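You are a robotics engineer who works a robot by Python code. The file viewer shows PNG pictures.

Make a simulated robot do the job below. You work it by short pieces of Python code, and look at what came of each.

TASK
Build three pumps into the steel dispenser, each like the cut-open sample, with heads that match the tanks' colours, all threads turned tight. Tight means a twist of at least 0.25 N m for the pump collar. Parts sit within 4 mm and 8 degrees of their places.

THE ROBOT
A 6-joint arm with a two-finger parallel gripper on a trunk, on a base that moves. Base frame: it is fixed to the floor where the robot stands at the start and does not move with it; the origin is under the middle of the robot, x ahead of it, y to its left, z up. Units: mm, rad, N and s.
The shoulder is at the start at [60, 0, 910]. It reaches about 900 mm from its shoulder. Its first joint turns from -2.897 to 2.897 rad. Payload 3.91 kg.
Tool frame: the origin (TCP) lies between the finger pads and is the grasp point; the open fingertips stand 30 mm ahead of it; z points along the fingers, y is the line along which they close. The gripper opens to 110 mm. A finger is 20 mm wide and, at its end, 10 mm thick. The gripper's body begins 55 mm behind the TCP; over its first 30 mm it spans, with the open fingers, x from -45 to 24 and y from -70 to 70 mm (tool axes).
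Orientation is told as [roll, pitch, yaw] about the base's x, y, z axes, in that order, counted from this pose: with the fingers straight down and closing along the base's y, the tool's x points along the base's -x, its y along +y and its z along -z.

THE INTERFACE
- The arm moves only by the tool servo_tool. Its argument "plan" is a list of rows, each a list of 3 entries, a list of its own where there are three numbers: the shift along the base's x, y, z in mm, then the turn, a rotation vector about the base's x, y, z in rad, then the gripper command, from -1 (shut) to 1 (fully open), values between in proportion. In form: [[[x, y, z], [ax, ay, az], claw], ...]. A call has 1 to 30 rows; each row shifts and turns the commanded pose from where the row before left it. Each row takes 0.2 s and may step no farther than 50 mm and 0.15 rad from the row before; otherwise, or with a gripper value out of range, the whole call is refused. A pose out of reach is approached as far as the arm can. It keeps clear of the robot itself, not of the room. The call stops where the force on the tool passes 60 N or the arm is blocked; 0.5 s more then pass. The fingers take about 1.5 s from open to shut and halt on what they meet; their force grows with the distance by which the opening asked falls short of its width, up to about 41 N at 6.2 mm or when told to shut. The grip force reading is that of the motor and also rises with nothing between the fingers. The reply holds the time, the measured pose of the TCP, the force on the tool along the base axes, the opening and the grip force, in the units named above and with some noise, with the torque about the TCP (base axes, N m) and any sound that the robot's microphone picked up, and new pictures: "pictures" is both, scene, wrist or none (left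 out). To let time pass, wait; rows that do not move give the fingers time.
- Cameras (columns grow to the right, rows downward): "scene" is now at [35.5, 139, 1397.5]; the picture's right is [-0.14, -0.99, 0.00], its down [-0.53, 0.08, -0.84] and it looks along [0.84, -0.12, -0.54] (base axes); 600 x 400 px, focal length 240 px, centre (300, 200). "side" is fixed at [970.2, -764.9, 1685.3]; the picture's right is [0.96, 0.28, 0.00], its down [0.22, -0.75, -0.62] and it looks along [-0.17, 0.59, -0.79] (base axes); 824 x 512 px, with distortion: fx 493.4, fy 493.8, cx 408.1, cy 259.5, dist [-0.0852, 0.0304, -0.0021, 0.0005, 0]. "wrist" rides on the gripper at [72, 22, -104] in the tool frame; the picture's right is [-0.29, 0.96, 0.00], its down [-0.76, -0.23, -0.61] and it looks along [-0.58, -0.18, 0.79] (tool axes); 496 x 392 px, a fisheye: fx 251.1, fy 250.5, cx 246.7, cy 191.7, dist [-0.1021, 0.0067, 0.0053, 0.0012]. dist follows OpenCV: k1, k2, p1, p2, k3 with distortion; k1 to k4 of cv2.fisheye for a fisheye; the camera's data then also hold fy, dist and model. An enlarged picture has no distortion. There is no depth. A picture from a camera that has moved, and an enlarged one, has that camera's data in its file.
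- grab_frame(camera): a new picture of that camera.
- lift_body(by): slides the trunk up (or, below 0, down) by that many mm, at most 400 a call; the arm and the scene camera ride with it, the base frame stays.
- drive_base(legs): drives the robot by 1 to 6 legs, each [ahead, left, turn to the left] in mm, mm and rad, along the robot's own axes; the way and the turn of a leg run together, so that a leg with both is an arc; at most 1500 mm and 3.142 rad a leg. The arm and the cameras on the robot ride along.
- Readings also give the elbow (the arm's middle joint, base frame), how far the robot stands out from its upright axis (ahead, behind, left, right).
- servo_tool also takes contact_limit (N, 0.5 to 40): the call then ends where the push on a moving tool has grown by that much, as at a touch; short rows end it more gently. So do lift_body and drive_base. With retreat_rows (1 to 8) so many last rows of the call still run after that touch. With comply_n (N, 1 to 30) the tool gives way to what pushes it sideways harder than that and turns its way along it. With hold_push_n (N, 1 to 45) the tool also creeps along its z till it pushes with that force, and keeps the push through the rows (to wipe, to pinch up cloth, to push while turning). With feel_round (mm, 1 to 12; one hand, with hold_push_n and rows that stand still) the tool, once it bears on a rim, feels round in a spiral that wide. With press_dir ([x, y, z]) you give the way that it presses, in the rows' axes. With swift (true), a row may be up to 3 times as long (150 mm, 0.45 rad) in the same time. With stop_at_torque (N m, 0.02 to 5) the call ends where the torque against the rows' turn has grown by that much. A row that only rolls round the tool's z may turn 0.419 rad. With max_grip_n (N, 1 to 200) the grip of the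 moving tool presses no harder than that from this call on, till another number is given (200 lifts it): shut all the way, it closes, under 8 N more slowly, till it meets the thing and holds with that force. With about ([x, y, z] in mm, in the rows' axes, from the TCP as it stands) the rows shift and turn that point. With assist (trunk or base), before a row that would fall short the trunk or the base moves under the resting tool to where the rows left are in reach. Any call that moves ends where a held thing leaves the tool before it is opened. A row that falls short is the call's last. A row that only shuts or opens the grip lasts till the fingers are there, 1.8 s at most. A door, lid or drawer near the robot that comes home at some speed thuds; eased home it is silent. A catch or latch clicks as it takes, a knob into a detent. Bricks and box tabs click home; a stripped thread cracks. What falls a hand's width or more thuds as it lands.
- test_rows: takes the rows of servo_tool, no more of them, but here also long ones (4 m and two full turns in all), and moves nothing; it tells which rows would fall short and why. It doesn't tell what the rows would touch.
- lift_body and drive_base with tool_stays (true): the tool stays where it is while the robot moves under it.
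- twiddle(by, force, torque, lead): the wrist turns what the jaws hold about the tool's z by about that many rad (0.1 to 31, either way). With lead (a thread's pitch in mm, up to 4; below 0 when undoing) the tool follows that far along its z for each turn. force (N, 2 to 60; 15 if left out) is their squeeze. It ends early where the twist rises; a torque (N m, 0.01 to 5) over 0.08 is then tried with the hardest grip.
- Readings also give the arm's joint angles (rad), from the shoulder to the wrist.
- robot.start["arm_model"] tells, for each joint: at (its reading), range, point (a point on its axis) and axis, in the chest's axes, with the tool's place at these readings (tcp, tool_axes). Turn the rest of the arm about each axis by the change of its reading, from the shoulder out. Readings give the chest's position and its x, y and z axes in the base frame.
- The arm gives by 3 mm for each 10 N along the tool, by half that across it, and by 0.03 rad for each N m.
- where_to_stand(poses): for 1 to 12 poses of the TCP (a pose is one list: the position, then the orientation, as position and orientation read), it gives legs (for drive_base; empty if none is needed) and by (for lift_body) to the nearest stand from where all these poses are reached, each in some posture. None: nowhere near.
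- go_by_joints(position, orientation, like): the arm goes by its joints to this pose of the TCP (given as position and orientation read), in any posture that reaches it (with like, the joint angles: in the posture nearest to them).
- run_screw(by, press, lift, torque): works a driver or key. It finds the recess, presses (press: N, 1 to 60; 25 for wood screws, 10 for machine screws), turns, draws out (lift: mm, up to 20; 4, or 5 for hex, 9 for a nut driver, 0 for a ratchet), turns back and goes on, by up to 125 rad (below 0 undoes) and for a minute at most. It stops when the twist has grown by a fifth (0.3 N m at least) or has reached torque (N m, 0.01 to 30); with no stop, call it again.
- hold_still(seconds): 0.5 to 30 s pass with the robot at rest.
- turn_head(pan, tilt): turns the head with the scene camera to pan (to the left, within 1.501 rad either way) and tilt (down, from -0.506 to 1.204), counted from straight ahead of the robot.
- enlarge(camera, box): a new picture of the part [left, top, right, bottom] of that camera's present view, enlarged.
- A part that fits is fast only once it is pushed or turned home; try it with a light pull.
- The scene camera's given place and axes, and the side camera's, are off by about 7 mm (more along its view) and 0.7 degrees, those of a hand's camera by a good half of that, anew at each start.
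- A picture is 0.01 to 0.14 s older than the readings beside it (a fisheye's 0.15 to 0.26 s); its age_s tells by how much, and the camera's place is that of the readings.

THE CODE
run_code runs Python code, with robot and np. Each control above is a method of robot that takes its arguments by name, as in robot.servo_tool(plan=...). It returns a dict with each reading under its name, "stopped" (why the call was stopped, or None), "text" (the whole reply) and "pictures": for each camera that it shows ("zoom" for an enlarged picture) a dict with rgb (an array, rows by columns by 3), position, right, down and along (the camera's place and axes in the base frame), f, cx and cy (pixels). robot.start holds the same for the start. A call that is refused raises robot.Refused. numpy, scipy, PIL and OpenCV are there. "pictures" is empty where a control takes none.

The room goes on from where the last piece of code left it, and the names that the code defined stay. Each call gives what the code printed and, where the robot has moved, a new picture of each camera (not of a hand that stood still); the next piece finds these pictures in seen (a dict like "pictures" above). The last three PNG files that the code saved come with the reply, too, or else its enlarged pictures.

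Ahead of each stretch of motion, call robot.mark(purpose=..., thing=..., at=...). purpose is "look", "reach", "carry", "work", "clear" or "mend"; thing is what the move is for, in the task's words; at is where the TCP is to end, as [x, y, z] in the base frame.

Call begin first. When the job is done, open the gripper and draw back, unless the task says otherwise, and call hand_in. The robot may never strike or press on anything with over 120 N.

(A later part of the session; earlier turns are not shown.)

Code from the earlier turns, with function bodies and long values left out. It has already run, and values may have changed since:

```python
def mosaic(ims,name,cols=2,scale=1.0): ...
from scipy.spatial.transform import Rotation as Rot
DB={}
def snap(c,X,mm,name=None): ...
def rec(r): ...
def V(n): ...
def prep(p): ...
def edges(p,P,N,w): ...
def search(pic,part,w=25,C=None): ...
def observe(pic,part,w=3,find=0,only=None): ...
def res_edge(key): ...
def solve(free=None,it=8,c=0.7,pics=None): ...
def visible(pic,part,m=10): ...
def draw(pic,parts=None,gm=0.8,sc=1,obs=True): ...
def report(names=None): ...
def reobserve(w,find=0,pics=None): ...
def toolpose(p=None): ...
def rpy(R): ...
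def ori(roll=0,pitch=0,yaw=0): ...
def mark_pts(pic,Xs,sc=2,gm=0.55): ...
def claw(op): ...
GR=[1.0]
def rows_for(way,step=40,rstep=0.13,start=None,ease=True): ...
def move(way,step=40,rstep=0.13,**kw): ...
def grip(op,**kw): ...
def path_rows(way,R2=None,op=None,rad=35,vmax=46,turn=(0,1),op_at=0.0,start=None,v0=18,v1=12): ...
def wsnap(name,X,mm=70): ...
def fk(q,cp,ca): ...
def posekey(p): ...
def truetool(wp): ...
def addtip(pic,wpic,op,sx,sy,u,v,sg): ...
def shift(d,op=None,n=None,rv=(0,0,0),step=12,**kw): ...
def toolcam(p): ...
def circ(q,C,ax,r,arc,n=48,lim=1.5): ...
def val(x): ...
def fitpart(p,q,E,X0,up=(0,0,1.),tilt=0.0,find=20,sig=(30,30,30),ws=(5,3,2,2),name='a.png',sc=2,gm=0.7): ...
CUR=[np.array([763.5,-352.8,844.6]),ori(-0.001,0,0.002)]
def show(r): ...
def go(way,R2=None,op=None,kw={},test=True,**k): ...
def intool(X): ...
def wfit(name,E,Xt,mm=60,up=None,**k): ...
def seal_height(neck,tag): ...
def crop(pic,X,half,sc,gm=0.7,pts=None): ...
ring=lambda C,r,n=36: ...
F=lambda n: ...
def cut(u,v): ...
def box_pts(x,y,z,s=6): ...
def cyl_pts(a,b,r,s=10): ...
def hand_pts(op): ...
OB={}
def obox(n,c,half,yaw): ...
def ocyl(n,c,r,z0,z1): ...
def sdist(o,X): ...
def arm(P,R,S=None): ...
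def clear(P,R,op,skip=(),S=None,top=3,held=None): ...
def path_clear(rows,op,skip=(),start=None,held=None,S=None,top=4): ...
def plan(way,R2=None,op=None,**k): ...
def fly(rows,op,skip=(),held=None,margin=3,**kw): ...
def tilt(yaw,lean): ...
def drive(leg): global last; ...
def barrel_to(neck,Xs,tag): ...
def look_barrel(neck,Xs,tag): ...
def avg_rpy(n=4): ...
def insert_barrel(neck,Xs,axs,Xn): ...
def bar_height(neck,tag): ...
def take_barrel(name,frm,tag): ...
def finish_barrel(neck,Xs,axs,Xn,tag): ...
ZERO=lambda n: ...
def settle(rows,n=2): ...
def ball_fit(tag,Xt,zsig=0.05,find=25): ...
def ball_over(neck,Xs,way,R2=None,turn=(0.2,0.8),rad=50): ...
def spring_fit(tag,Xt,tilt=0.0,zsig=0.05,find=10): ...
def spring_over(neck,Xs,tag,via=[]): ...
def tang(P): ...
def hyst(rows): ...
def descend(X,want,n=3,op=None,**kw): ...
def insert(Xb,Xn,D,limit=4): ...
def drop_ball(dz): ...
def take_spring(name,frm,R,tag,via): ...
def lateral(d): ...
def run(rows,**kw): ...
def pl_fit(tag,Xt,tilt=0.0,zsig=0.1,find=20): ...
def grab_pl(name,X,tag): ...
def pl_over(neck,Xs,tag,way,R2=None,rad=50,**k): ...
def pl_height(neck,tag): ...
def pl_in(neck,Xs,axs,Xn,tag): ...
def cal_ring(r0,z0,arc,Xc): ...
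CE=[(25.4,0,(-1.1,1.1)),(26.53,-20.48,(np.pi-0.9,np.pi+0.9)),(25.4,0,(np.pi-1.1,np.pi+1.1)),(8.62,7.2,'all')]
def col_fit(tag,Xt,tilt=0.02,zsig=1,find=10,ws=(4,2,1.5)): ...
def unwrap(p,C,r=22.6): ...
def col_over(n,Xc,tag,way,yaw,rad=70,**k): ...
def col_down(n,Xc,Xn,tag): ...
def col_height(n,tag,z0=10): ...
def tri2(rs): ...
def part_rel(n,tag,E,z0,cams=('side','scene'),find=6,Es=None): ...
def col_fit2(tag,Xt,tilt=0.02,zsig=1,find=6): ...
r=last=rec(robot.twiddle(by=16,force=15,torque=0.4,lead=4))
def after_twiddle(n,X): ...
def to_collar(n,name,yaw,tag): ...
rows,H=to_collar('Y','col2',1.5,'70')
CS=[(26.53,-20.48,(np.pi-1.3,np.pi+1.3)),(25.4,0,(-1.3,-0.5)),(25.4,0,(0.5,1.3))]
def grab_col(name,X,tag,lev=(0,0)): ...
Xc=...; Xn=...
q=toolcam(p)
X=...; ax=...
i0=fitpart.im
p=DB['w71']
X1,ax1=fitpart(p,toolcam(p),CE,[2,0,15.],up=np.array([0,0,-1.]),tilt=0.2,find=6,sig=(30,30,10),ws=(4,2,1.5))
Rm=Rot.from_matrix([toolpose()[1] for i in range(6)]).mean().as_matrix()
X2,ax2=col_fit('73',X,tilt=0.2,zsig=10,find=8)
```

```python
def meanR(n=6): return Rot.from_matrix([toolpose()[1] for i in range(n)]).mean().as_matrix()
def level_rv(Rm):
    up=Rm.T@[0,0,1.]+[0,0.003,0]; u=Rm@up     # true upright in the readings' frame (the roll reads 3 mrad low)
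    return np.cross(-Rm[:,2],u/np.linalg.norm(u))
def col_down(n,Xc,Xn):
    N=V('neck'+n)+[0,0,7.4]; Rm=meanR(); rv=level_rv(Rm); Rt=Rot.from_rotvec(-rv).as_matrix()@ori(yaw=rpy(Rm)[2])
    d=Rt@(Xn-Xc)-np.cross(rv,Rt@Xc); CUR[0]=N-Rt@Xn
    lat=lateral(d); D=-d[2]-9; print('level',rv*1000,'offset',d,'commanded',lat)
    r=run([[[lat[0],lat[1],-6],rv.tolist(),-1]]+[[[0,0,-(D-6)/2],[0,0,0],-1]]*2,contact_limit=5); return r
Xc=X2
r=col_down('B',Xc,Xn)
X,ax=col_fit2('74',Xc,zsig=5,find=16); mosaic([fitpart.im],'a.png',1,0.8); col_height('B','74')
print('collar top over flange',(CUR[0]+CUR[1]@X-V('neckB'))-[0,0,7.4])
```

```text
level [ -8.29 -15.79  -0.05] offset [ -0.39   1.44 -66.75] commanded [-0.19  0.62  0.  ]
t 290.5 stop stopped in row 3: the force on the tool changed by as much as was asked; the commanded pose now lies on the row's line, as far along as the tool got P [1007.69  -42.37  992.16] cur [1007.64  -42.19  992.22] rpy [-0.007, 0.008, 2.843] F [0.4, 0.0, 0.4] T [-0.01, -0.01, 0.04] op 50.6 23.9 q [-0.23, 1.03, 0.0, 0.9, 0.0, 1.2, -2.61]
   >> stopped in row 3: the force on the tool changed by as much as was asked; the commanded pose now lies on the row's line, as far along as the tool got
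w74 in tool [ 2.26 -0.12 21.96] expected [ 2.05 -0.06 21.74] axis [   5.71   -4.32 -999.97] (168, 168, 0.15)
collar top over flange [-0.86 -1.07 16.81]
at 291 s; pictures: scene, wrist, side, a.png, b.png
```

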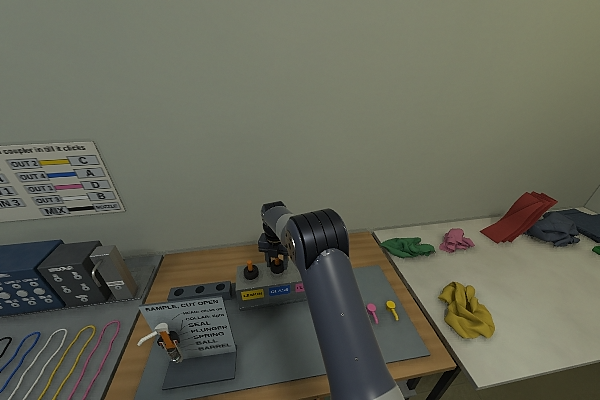

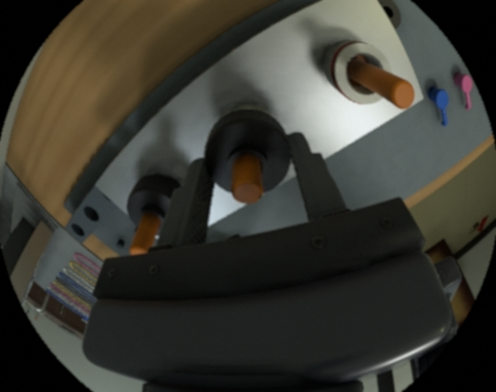

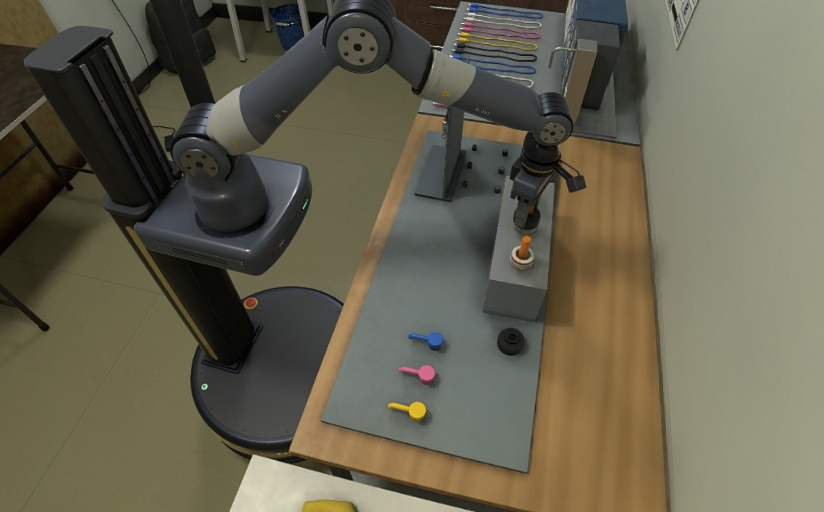

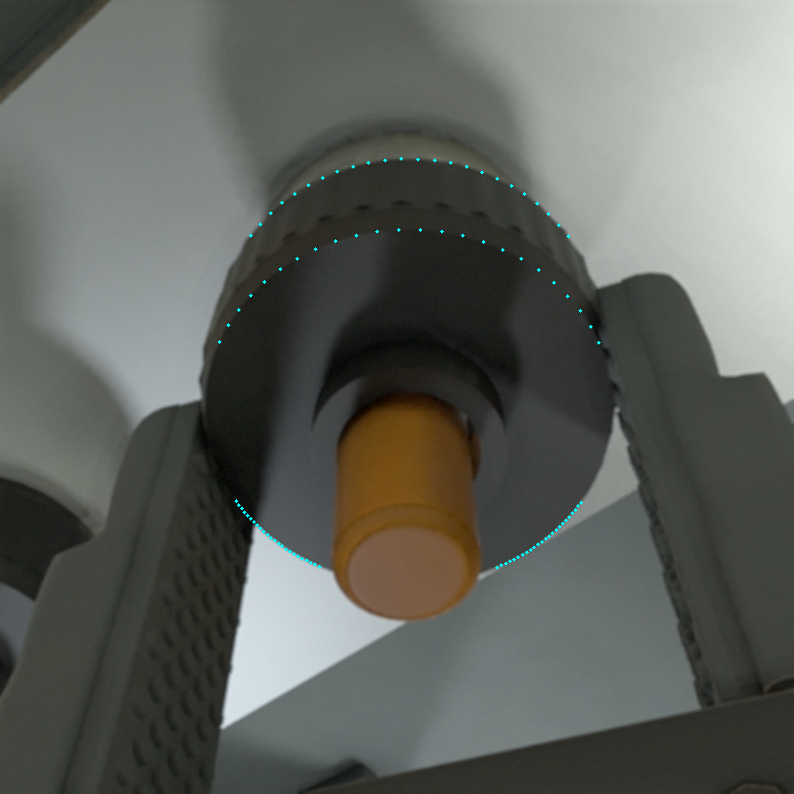

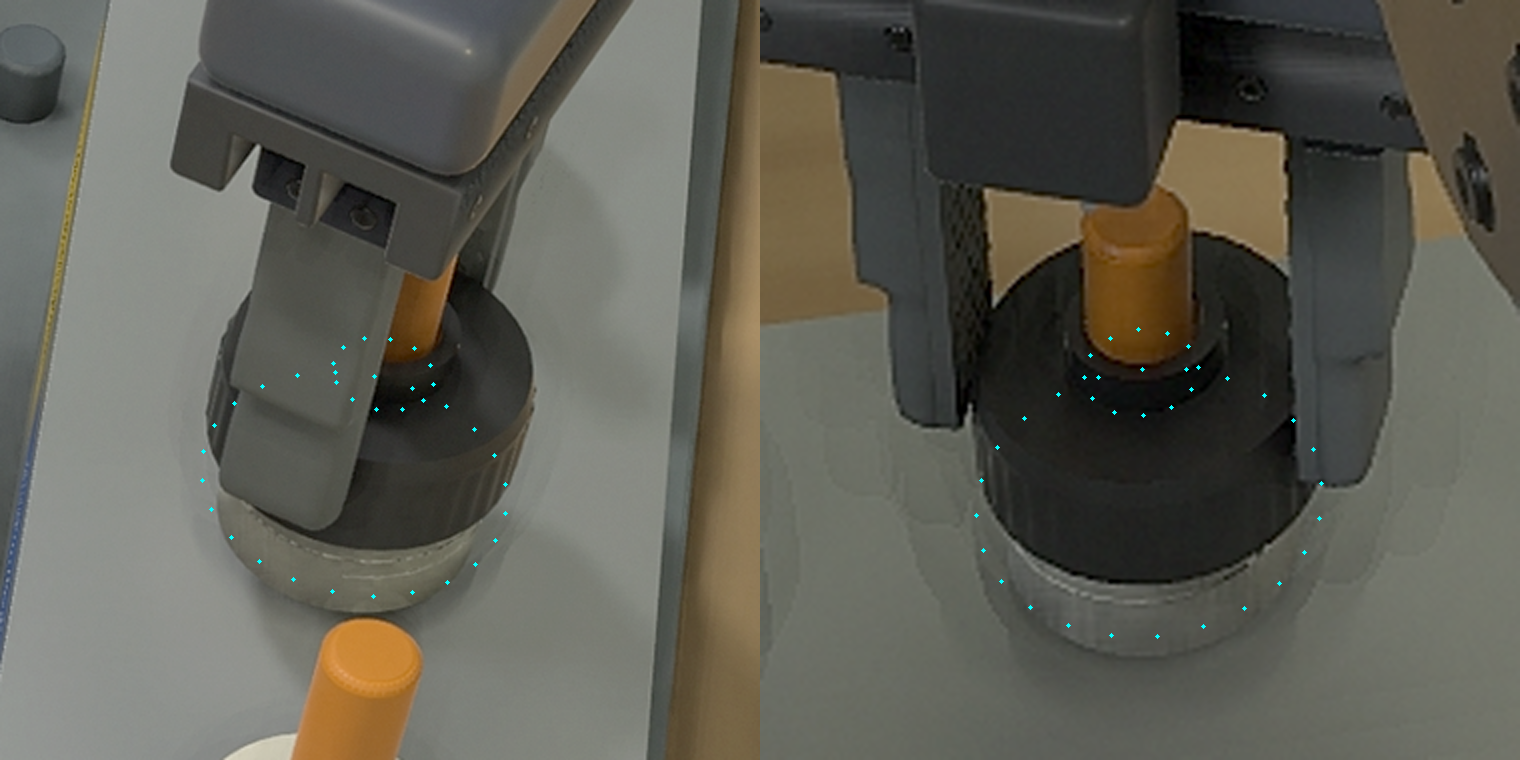

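```python
part_rel('B','74',None,16,Es={'side':[(26.53,-20.48,(np.pi-0.2,np.pi+1.3)),(25.4,0,(-1.4,-0.6))],'scene':[(26.53,-20.48,(np.pi-1.3,np.pi+1.2)),(25.4,0,(0.4,0.9)),(25.4,0,(-0.9,-0.4))]})
Rm=meanR(); print('tool z',Rm[:,2]*1000,'level',level_rv(Rm)*1000)
for i in range(2):
    X,ax=col_fit2('75',X,tilt=0.2,zsig=5,find=0); print('collar axis in base',Rm@ax*1000)
X2,_=wfit('w75b',[(22.6,0,(np.pi-0.6,np.pi+0.6))],intool(V('neckB'))+[0,0,17.6],find=8,sig=(30,30,0.1)); mosaic([fitpart.im],'a.png',1,0.8)
```

```text
side [-0.59 -1.17 16.  ] (96, 96, 0.21)
scene [ 0.23 -1.77 16.  ] (144, 144, 0.09)
rel. flange top [-0.57 -1.82 16.74] [0.08, 0.08]
tool z [   8.99    3.77 -999.95] level [-0.91  8.1   0.02]
w75 in tool [ 2.27 -0.14 21.95] expected [ 2.26 -0.12 21.96] axis [   5.77   -4.96 -999.97] (168, 171, 0.1)
collar axis in base [  -2.01   -0.73 1000.  ]
w75 in tool [ 2.27 -0.14 21.95] expected [ 2.27 -0.14 21.95] axis [   5.76   -5.27 -999.97] (169, 172, 0.13)
collar axis in base [  -1.93   -0.43 1000.  ]
w75b in tool [ 2.53 -1.13 63.78] expected [ 2.55 -1.24 63.78] axis [   8.82   -6.76 -999.94] (40, 46, 0.34)
at 291 s; pictures: b.png, a.png
```

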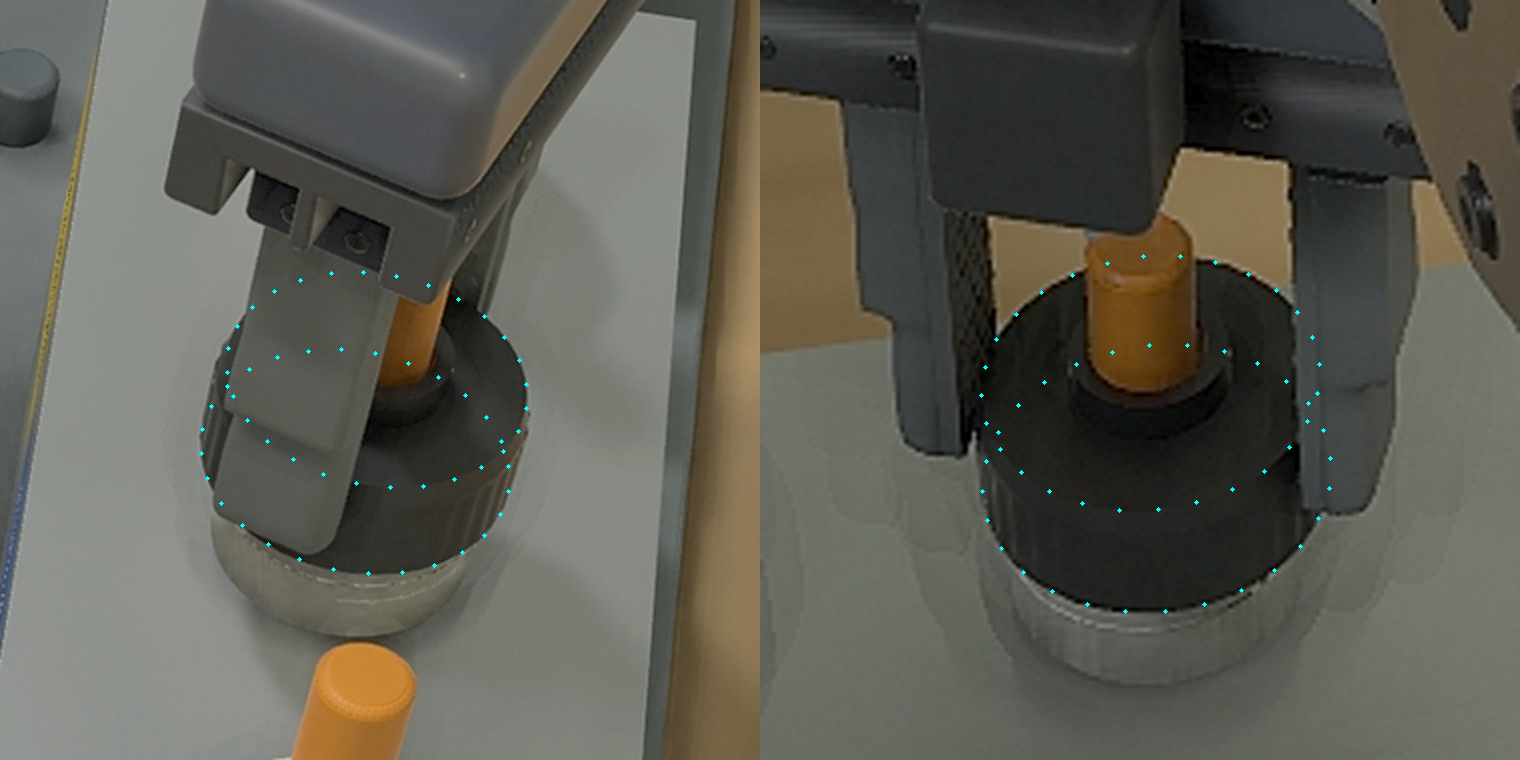

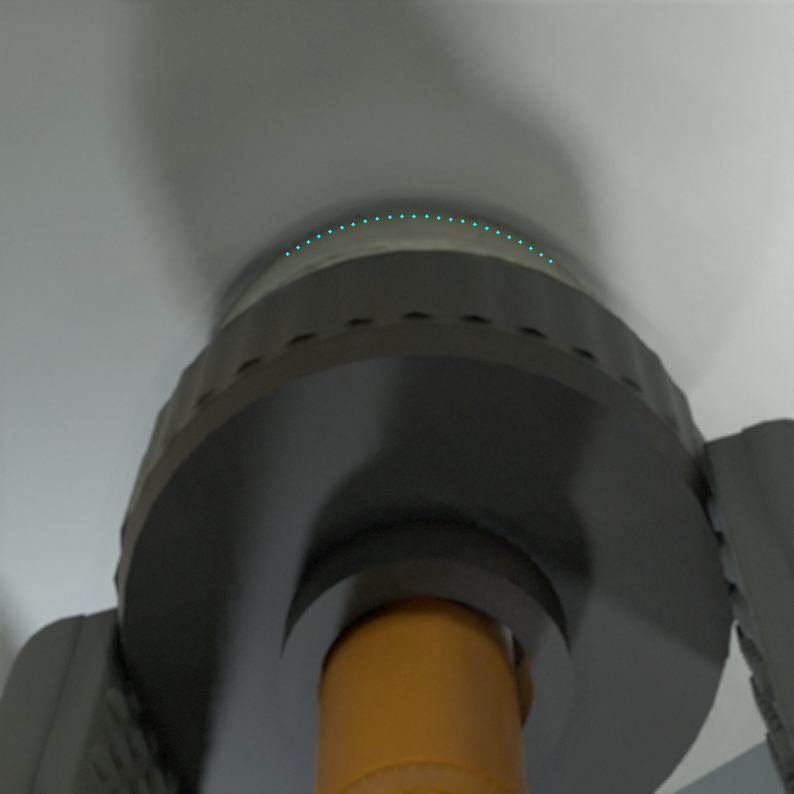

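```python
r=run([[[0.9,1.1,0.3],[0,0,0],-1],[[0,0,0],[0,0,0],-1],[[0,0,-7],[0,0,0],-1]],contact_limit=4)
X,ax=col_fit2('76',X,zsig=5,find=6); col_height('B','76')
part_rel('B','76',None,14,Es={'side':[(26.53,-20.48,(np.pi-0.2,np.pi+1.3)),(25.4,0,(-1.4,-0.6))],'scene':[(26.53,-20.48,(np.pi-1.3,np.pi+1.2)),(25.4,0,(0.4,0.9)),(25.4,0,(-0.9,-0.4))]},find=10)
```

```text
t 292.2 stop stopped in row 3: the force on the tool changed by as much as was asked; the commanded pose now lies on the row's line, as far along as the tool got P [1008.36  -40.72  987.75] cur [1008.36  -40.72  987.75] rpy [-0.005, 0.002, 2.843] F [0.6, 1.5, 0.3] T [-0.01, -0.02, 0.0] op 50.6 23.1 q [-0.23, 1.04, 0.0, 0.89, 0.0, 1.2, -2.6]
   >> stopped in row 3: the force on the tool changed by as much as was asked; the commanded pose now lies on the row's line, as far along as the tool got
w76 in tool [ 2.28 -0.11 21.91] expected [ 2.27 -0.14 21.95] axis [   4.67   -4.25 -999.98] (165, 166, 0.07)
side [ 0.14 -1.83 14.  ] (96, 96, 0.16)
scene [-0.13 -1.34 14.  ] (143, 144, 0.06)
rel. flange top [ 0.2  -1.36 13.59] [0.05, 0.05]
at 292 s; pictures: scene, wrist, side, b.png
```

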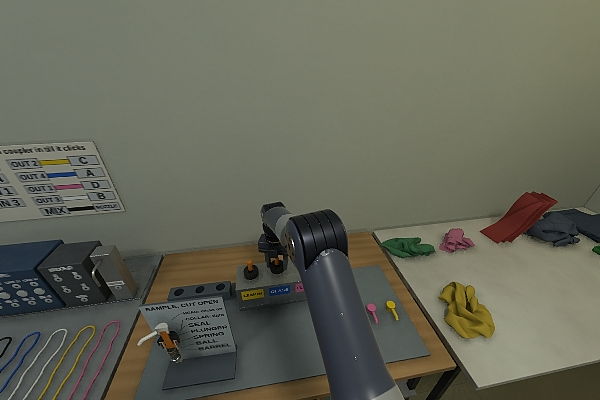

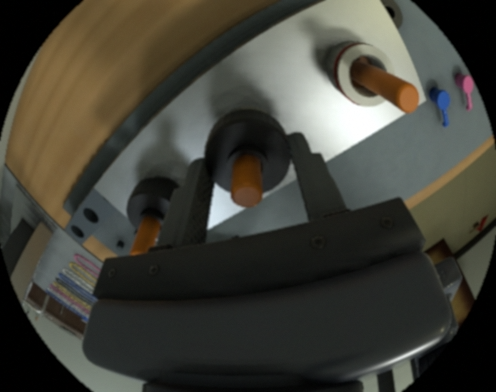

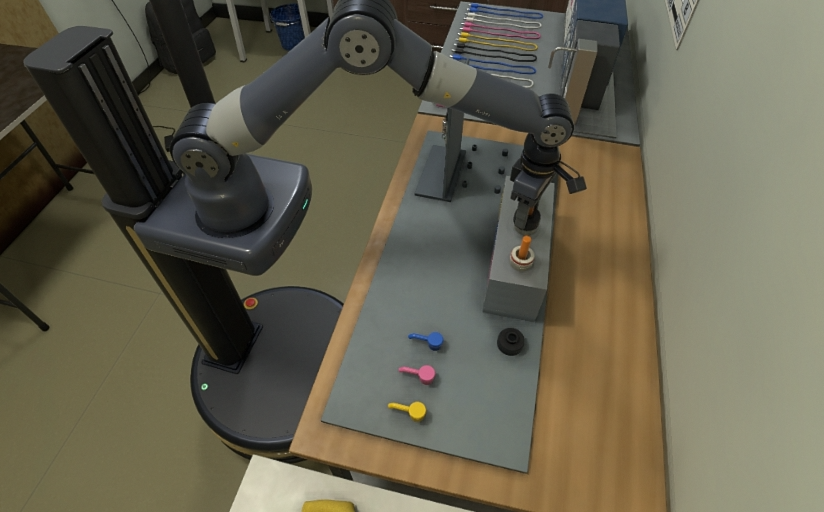

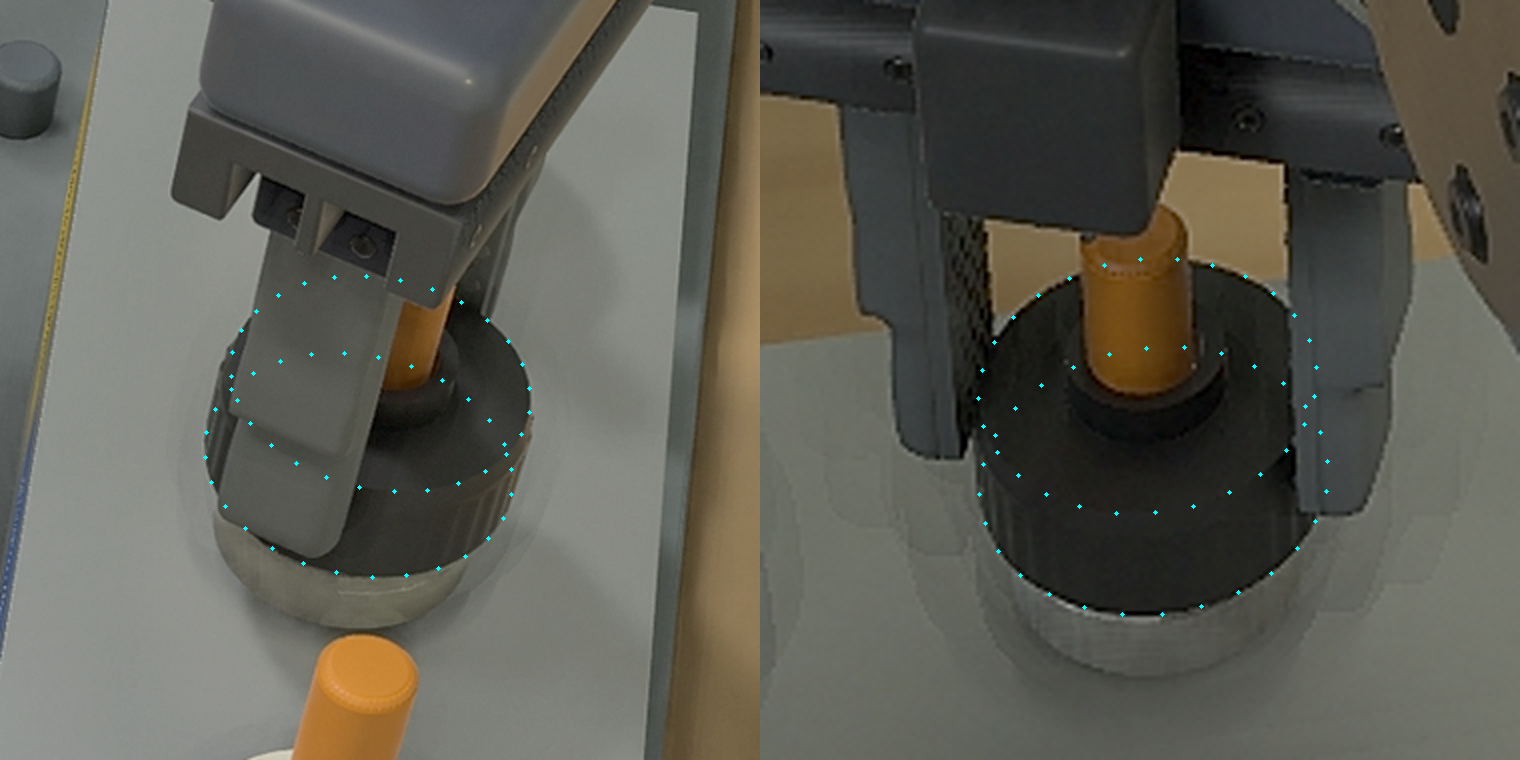

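```python
robot.mark(purpose='work',thing='pump collar',at=(V('neckB')+[0,0,7.4+3.5+15]).tolist())
Xc=X; ab=(meanR()@Xc).tolist(); print(ab)
r=run([[[0,0,0],[0,0,-0.148],-1]]*30,about=ab,hold_push_n=4,stop_at_torque=0.3); print(r['text'])
X,ax=col_fit2('77',Xc,zsig=5,find=10); mosaic([fitpart.im],'a.png',1,0.8); col_height('B','77')
Rm=meanR(); print('tool z',Rm[:,2]*1000,'level',level_rv(Rm)*1000)
```

```text
[2.2999545288992134, -0.46945600350846506, -21.90730540512262]
t 298.6 stop None P [1012.79  -44.17  987.06] cur [1012.79  -44.17  987.06] rpy [-0.002, 0.004, -1.593] F [1.0, -1.2, 4.1] T [0.05, 0.03, 0.04] op 50.6 23.8 q [-0.22, 1.05, 0.0, 0.87, 0.0, 1.22, 1.82]
clock: 298.6
position: [1012.1, -43.6, 985.6]
orientation: [-0.004, 0.005, -1.595]
force: [1.0, -1.2, 4.1]
wrist_torque: [0.05, 0.03, 0.04]
opening: 50.6
grip_force: 23.8
joint angles: [-0.223, 1.052, 0.0, 0.869, 0.005, 1.22, 1.824]
elbow: [713.7, -114.9, 1336.4]
joints allow a turn about the tool's z of: [1.047, -4.712]
trunk travel left (down, up): [-569.0, 21.0]
robot x, y, heading: [359.1, -183.9, 0.01]
stands out: [709.0, 296.0, 296.0, 296.0]
chest position: [360.7, -184.7, 1128.0]
chest axes: [[1.0, 0.0078, -0.001], [-0.0078, 1.0, -0.0005], [0.001, 0.0005, 1.0]]
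head pan, tilt: [-0.145, 0.565]
w77 in tool [ 2.34 -0.07 21.83] expected [ 2.28 -0.11 21.91] axis [   5.1    -3.07 -999.98] (166, 170, 0.12)
tool z [  -2.35    4.17 -999.99] level [-4.1   0.65  0.01]
at 299 s; pictures: scene, wrist, side, a.png, b.png
```

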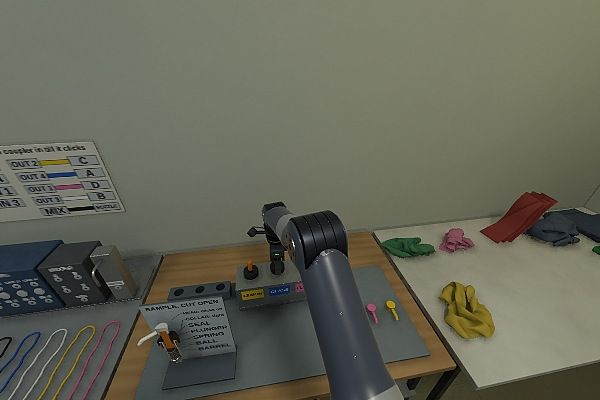

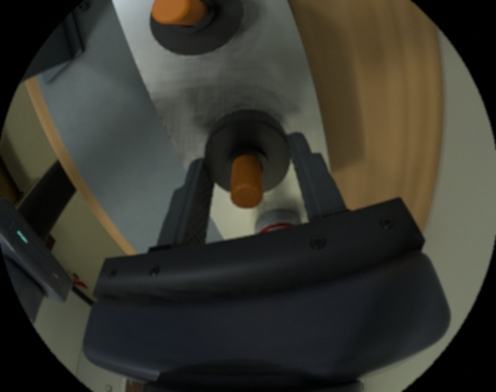

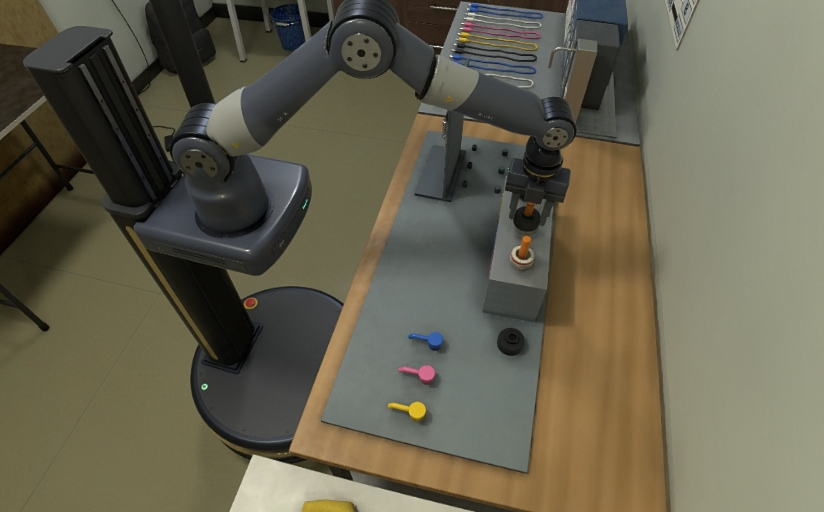

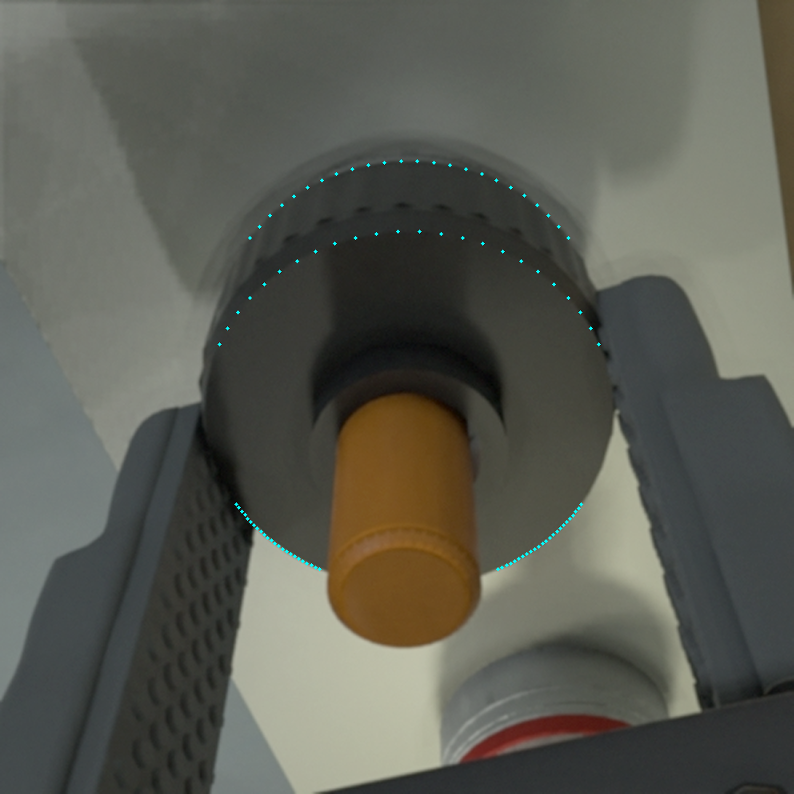

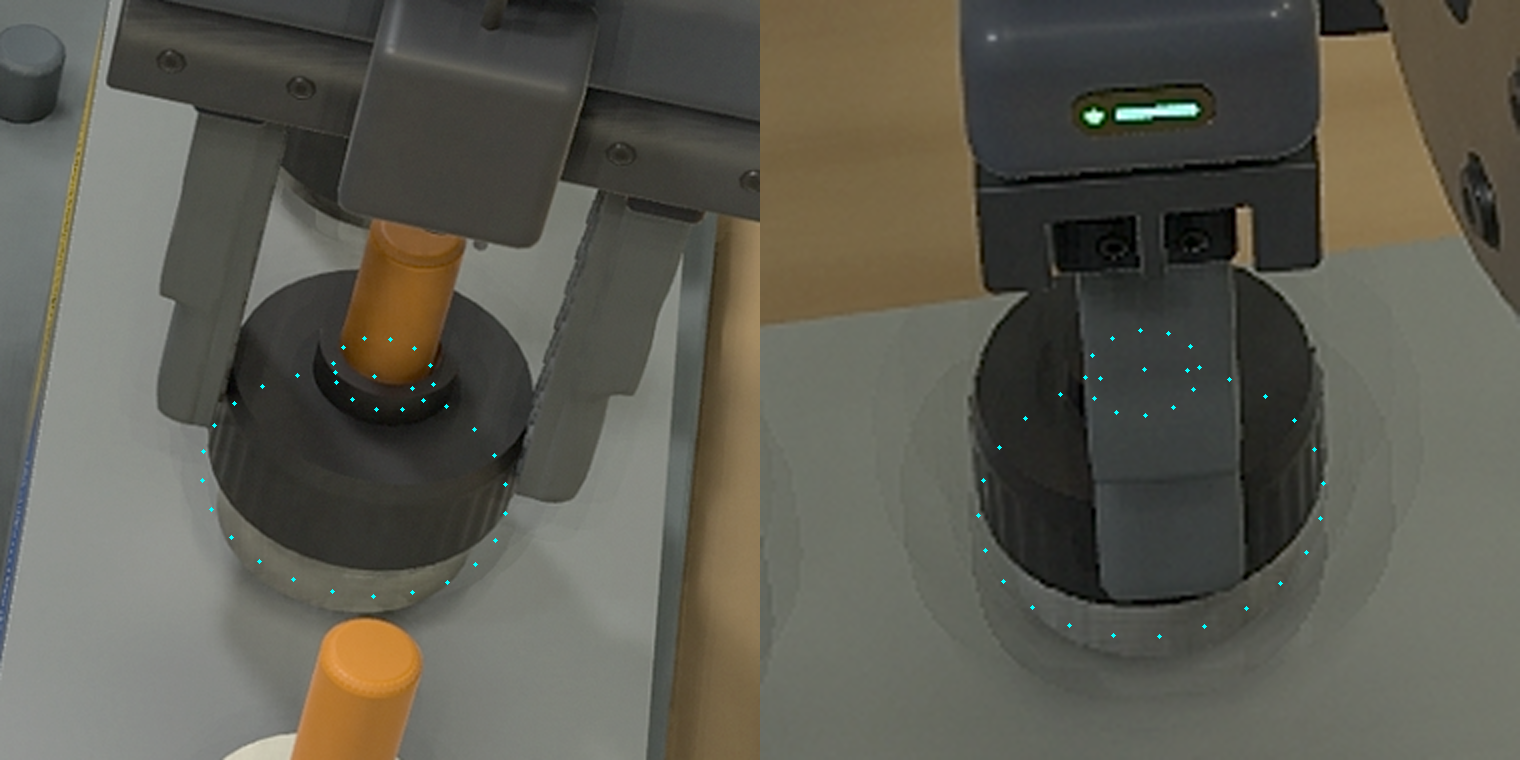

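```python
def regrip(X,back):
    Rm=meanR(); Fo=np.array(last['force']); rv=level_rv(Rm)
    d=Rm@np.array([X[0],X[1],0]); d[:2]+=0.15*Fo[:2]; d[2]=-(X[2]-15)+0.45*Fo[2]; print('shift',d)
    n=int(round((back-0.14)/0.41)); Rz=Rot.from_rotvec([0,0,0.14]).as_matrix()
    r0=(Rot.from_rotvec([0,0,0.14])*Rot.from_rotvec(rv)).as_rotvec()
    run([[[0,0,0],[0,0,0],claw(60)],[d.tolist(),r0.tolist(),claw(60)]]+[[[0,0,0],[0,0,0.41],claw(60)]]*n,max_grip_n=200)
regrip(X,4.25)
X,ax=col_fit2('78',[0,0,15.],zsig=3); i0=fitpart.im
assert np.hypot(*X[:2])<1.6
r=last=rec(robot.twiddle(by=14,force=15,torque=0.4,lead=4)); print(r['text']); CUR[0],CUR[1]=toolpose()
X,ax=col_fit2('79',X,zsig=3,find=14); mosaic([i0,fitpart.im],'a.png',2,0.8); col_height('B','79')
```

```text
shift [ 0.13  2.16 -4.99]
t 302.4 stop None P [1009.61  -41.06  980.18] cur [1012.92  -42.01  982.07] rpy [-0.0, 0.002, 2.647] F [-0.3, 0.4, 0.8] T [0.0, 0.03, -0.02] op 59.7 0.1 q [-0.23, 1.06, 0.0, 0.88, 0.0, 1.2, -2.41]
w78 in tool [ 0.27 -0.83 15.43] expected [ 0.  0. 15.] axis [   -0.81    -1.15 -1000.  ] (188, 188, 0.11)
clock: 347.5
position: [1010.3, -41.3, 972.7]
orientation: [-0.002, -0.007, 0.315]
force: [-0.6, 0.9, 0.2]
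mean force: [-0.02, 0.14, -0.18]
wrist_torque: [0.0, 0.02, -0.01]
opening: 66.1
grip_force: 0.0
joint angles: [-0.229, 1.063, 0.0, 0.892, -0.002, 1.176, -0.077]
elbow: [715.8, -113.8, 1334.4]
trunk travel left (down, up): [-569.0, 21.0]
robot x, y, heading: [359.1, -183.9, 0.01]
stands out: [698.0, 296.0, 296.0, 296.0]
chest position: [360.9, -184.4, 1128.0]
chest axes: [[1.0, 0.0078, -0.0012], [-0.0078, 1.0, -0.0008], [0.0012, 0.0008, 1.0]]
head pan, tilt: [-0.145, 0.565]
fingers rolled: 11.414
strokes: 6
stopped: the twist at the wrist rose to the torque asked for
w79 in tool [-1.53 -0.1  15.71] expected [ 0.27 -0.83 15.43] axis [  -6.41   -1.19 -999.98] (151, 152, 0.1)
at 348 s; pictures: scene, wrist, side, a.png, b.png
```

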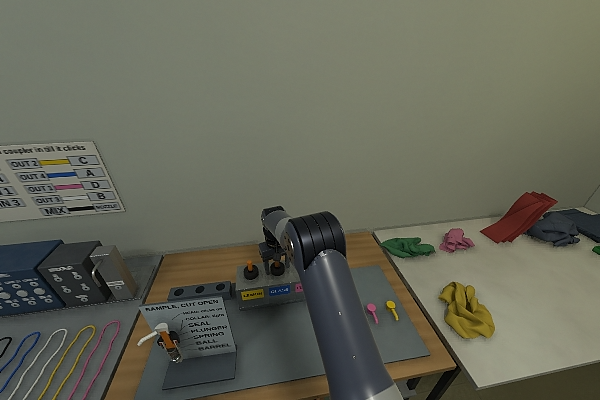

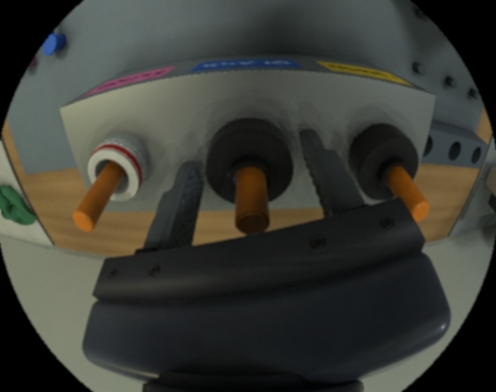

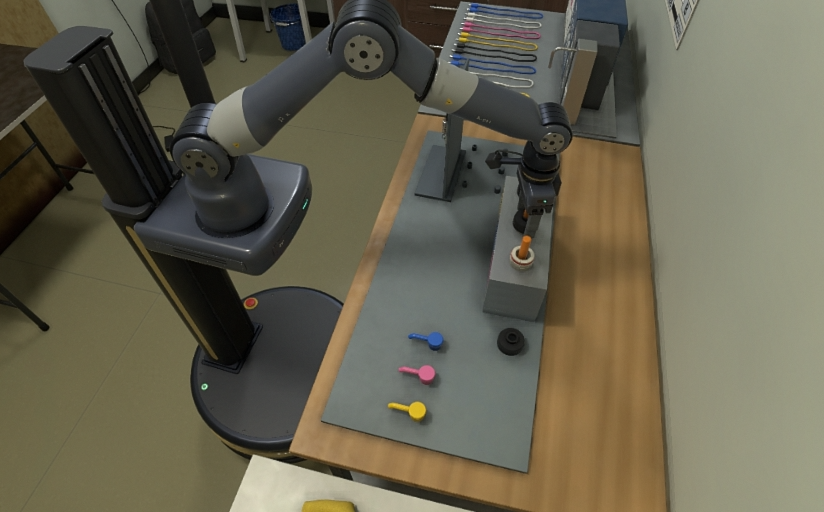

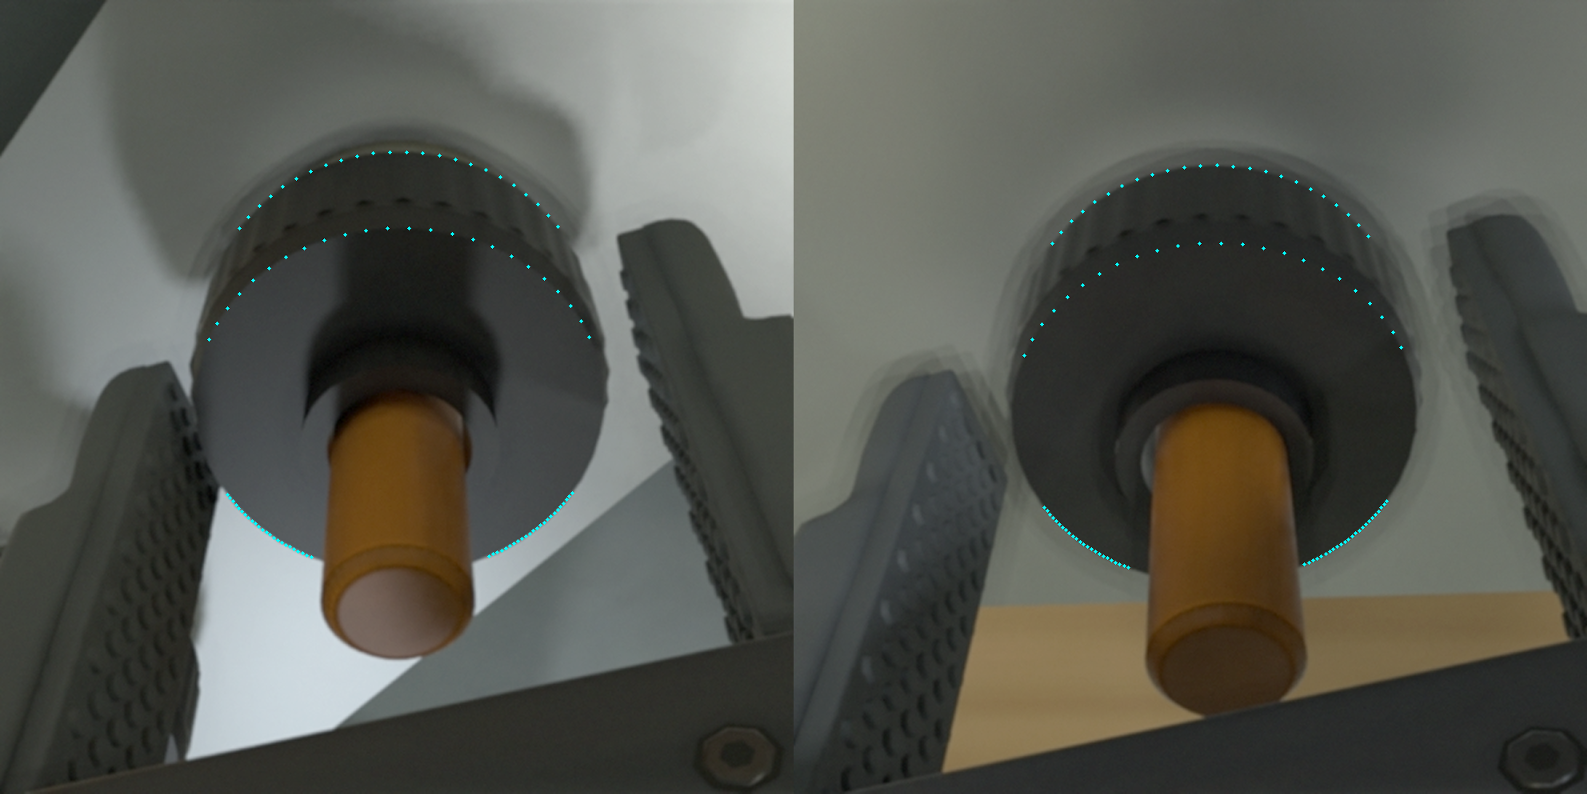

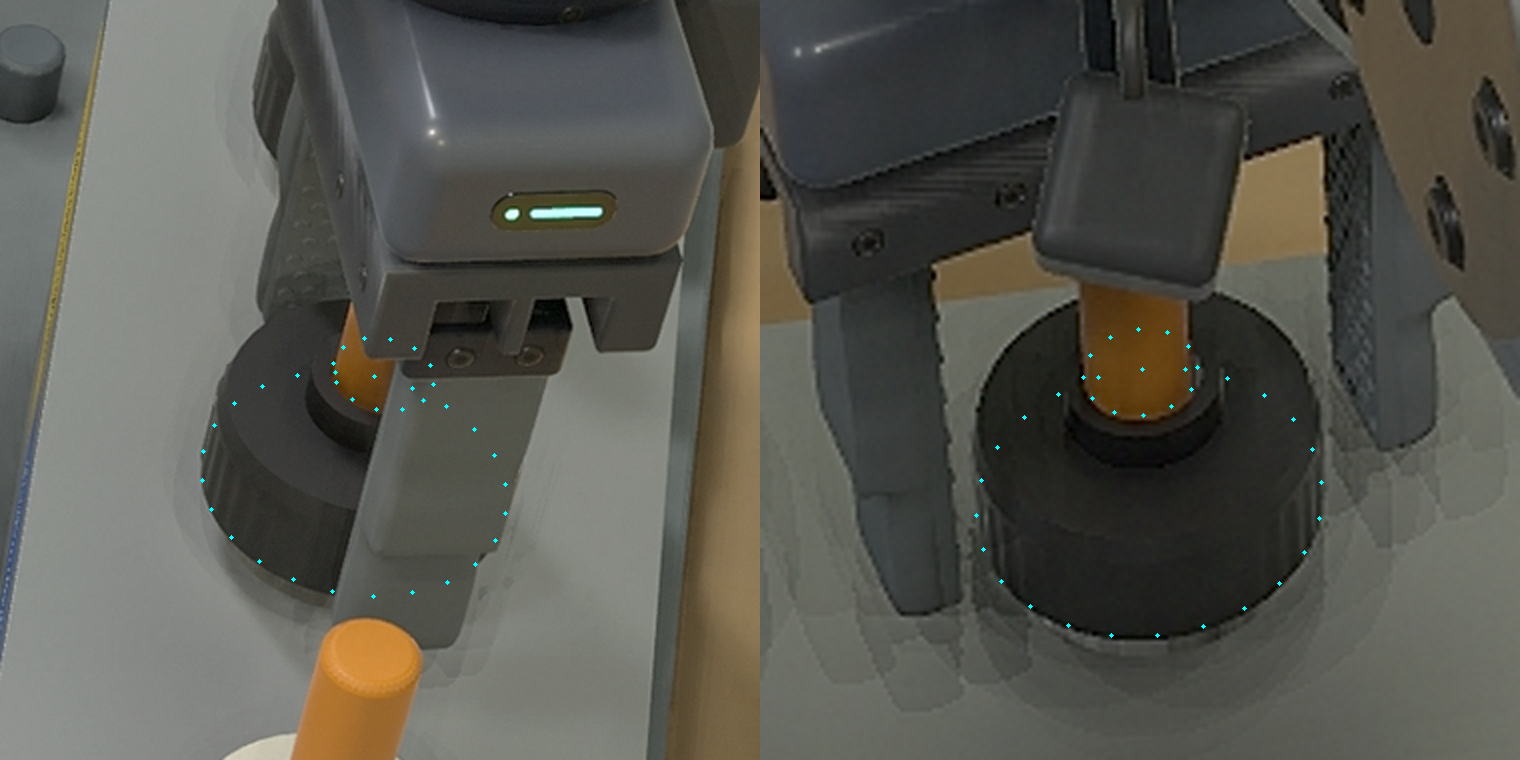

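```python
GR[0]=claw(67)
def after_twiddle(n,X):
    Rm=meanR(); rv=level_rv(Rm); CUR[1]=Rot.from_rotvec(-rv).as_matrix()@ori(yaw=rpy(Rm)[2])
    CUR[0]=V('neck'+n)+[0,0,7.4+3.7]-CUR[1]@X; ocyl('collar'+n,V('neck'+n),26.6,936,957.5); print('anchored',CUR[0],rv*1000)
after_twiddle('B',X)
H=V('col1')+[0,0,15+26]; P=CUR[0].copy()
rows=settle(plan([P+[0,0,88],np.r_[H[0],H[1]-6,P[2]+88],H+[0,0,40],H],ori(yaw=1.6),op=68,rad=45,v0=14,turn=(0.05,0.62)),2)
print(len(rows),path_clear(rows,68,[]),path_clear(rows,68,['collarB','neckB','col1']))
robot.mark(purpose='reach',thing='pump collar',at=(V('col1')+[0,0,15]).tolist())
fly(rows,68)
X,ax=col_fit('80',intool(V('col1')),tilt=0.02,find=20); mosaic([fitpart.im],'a.png',1,0.8)
print(clear(CUR[0]-[0,0,26],CUR[1],68,skip=['col1']), level_rv(meanR())*1000)
snap('side',V('neckB')+[0,0,17],60,'s80'); snap('scene',V('neckB')+[0,0,17],60,'c80')
part_rel('B','80',CS,3.7)
```

```text
anchored [1009.34  -41.99  972.87] [-1.87  6.22 -0.02]
18 [(7.3, 'finger', 'col1', 15), (7.3, 'finger', 'collarB', 0), (10.5, 'finger', 'neckB', 0), (18.9, 'body', 'disp', 15)] [(18.9, 'body', 'disp', 15), (21.5, 'finger', 'collarY', 0), (21.5, 'finger', 'stemB', 2), (23.1, 'finger', 'disp', 0)]
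clearance [(7.3, 'finger', 'col1', 15), (7.3, 'finger', 'collarB', 0), (10.5, 'finger', 'neckB', 0), (18.9, 'body', 'disp', 15)]
t 351.2 stop None P [1032.66 -251.01  869.17] cur [1032.64 -251.73  870.27] rpy [0.003, -0.003, 1.598] F [0.3, -0.6, -0.2] T [0.01, -0.05, -0.03] op 68.2 0.0 q [0.12, 1.26, 0.0, 0.82, 0.0, 1.06, -1.7]
   >> mean force: [0.63, -0.16, -0.52]
w80 in tool [ 0.58 -0.28 40.54] expected [-0. -0. 41.] axis [  -1.95    6.13 -999.98] (150, 154, 0.16)
[(14.8, 'body', 'disp'), (36.4, 'wrist', 'disp'), (46.5, 'body', 'neckP')] [-3.08 -5.83 -0.01]
side [ 0.38 -1.15  3.7 ] (105, 105, 0.06)
scene [ 0.17 -0.9   3.7 ] (144, 144, 0.06)
rel. flange top [ 0.4  -0.9   3.45] [0.0, 0.0]
at 351 s; pictures: scene, wrist, side, a.png, b.png
```

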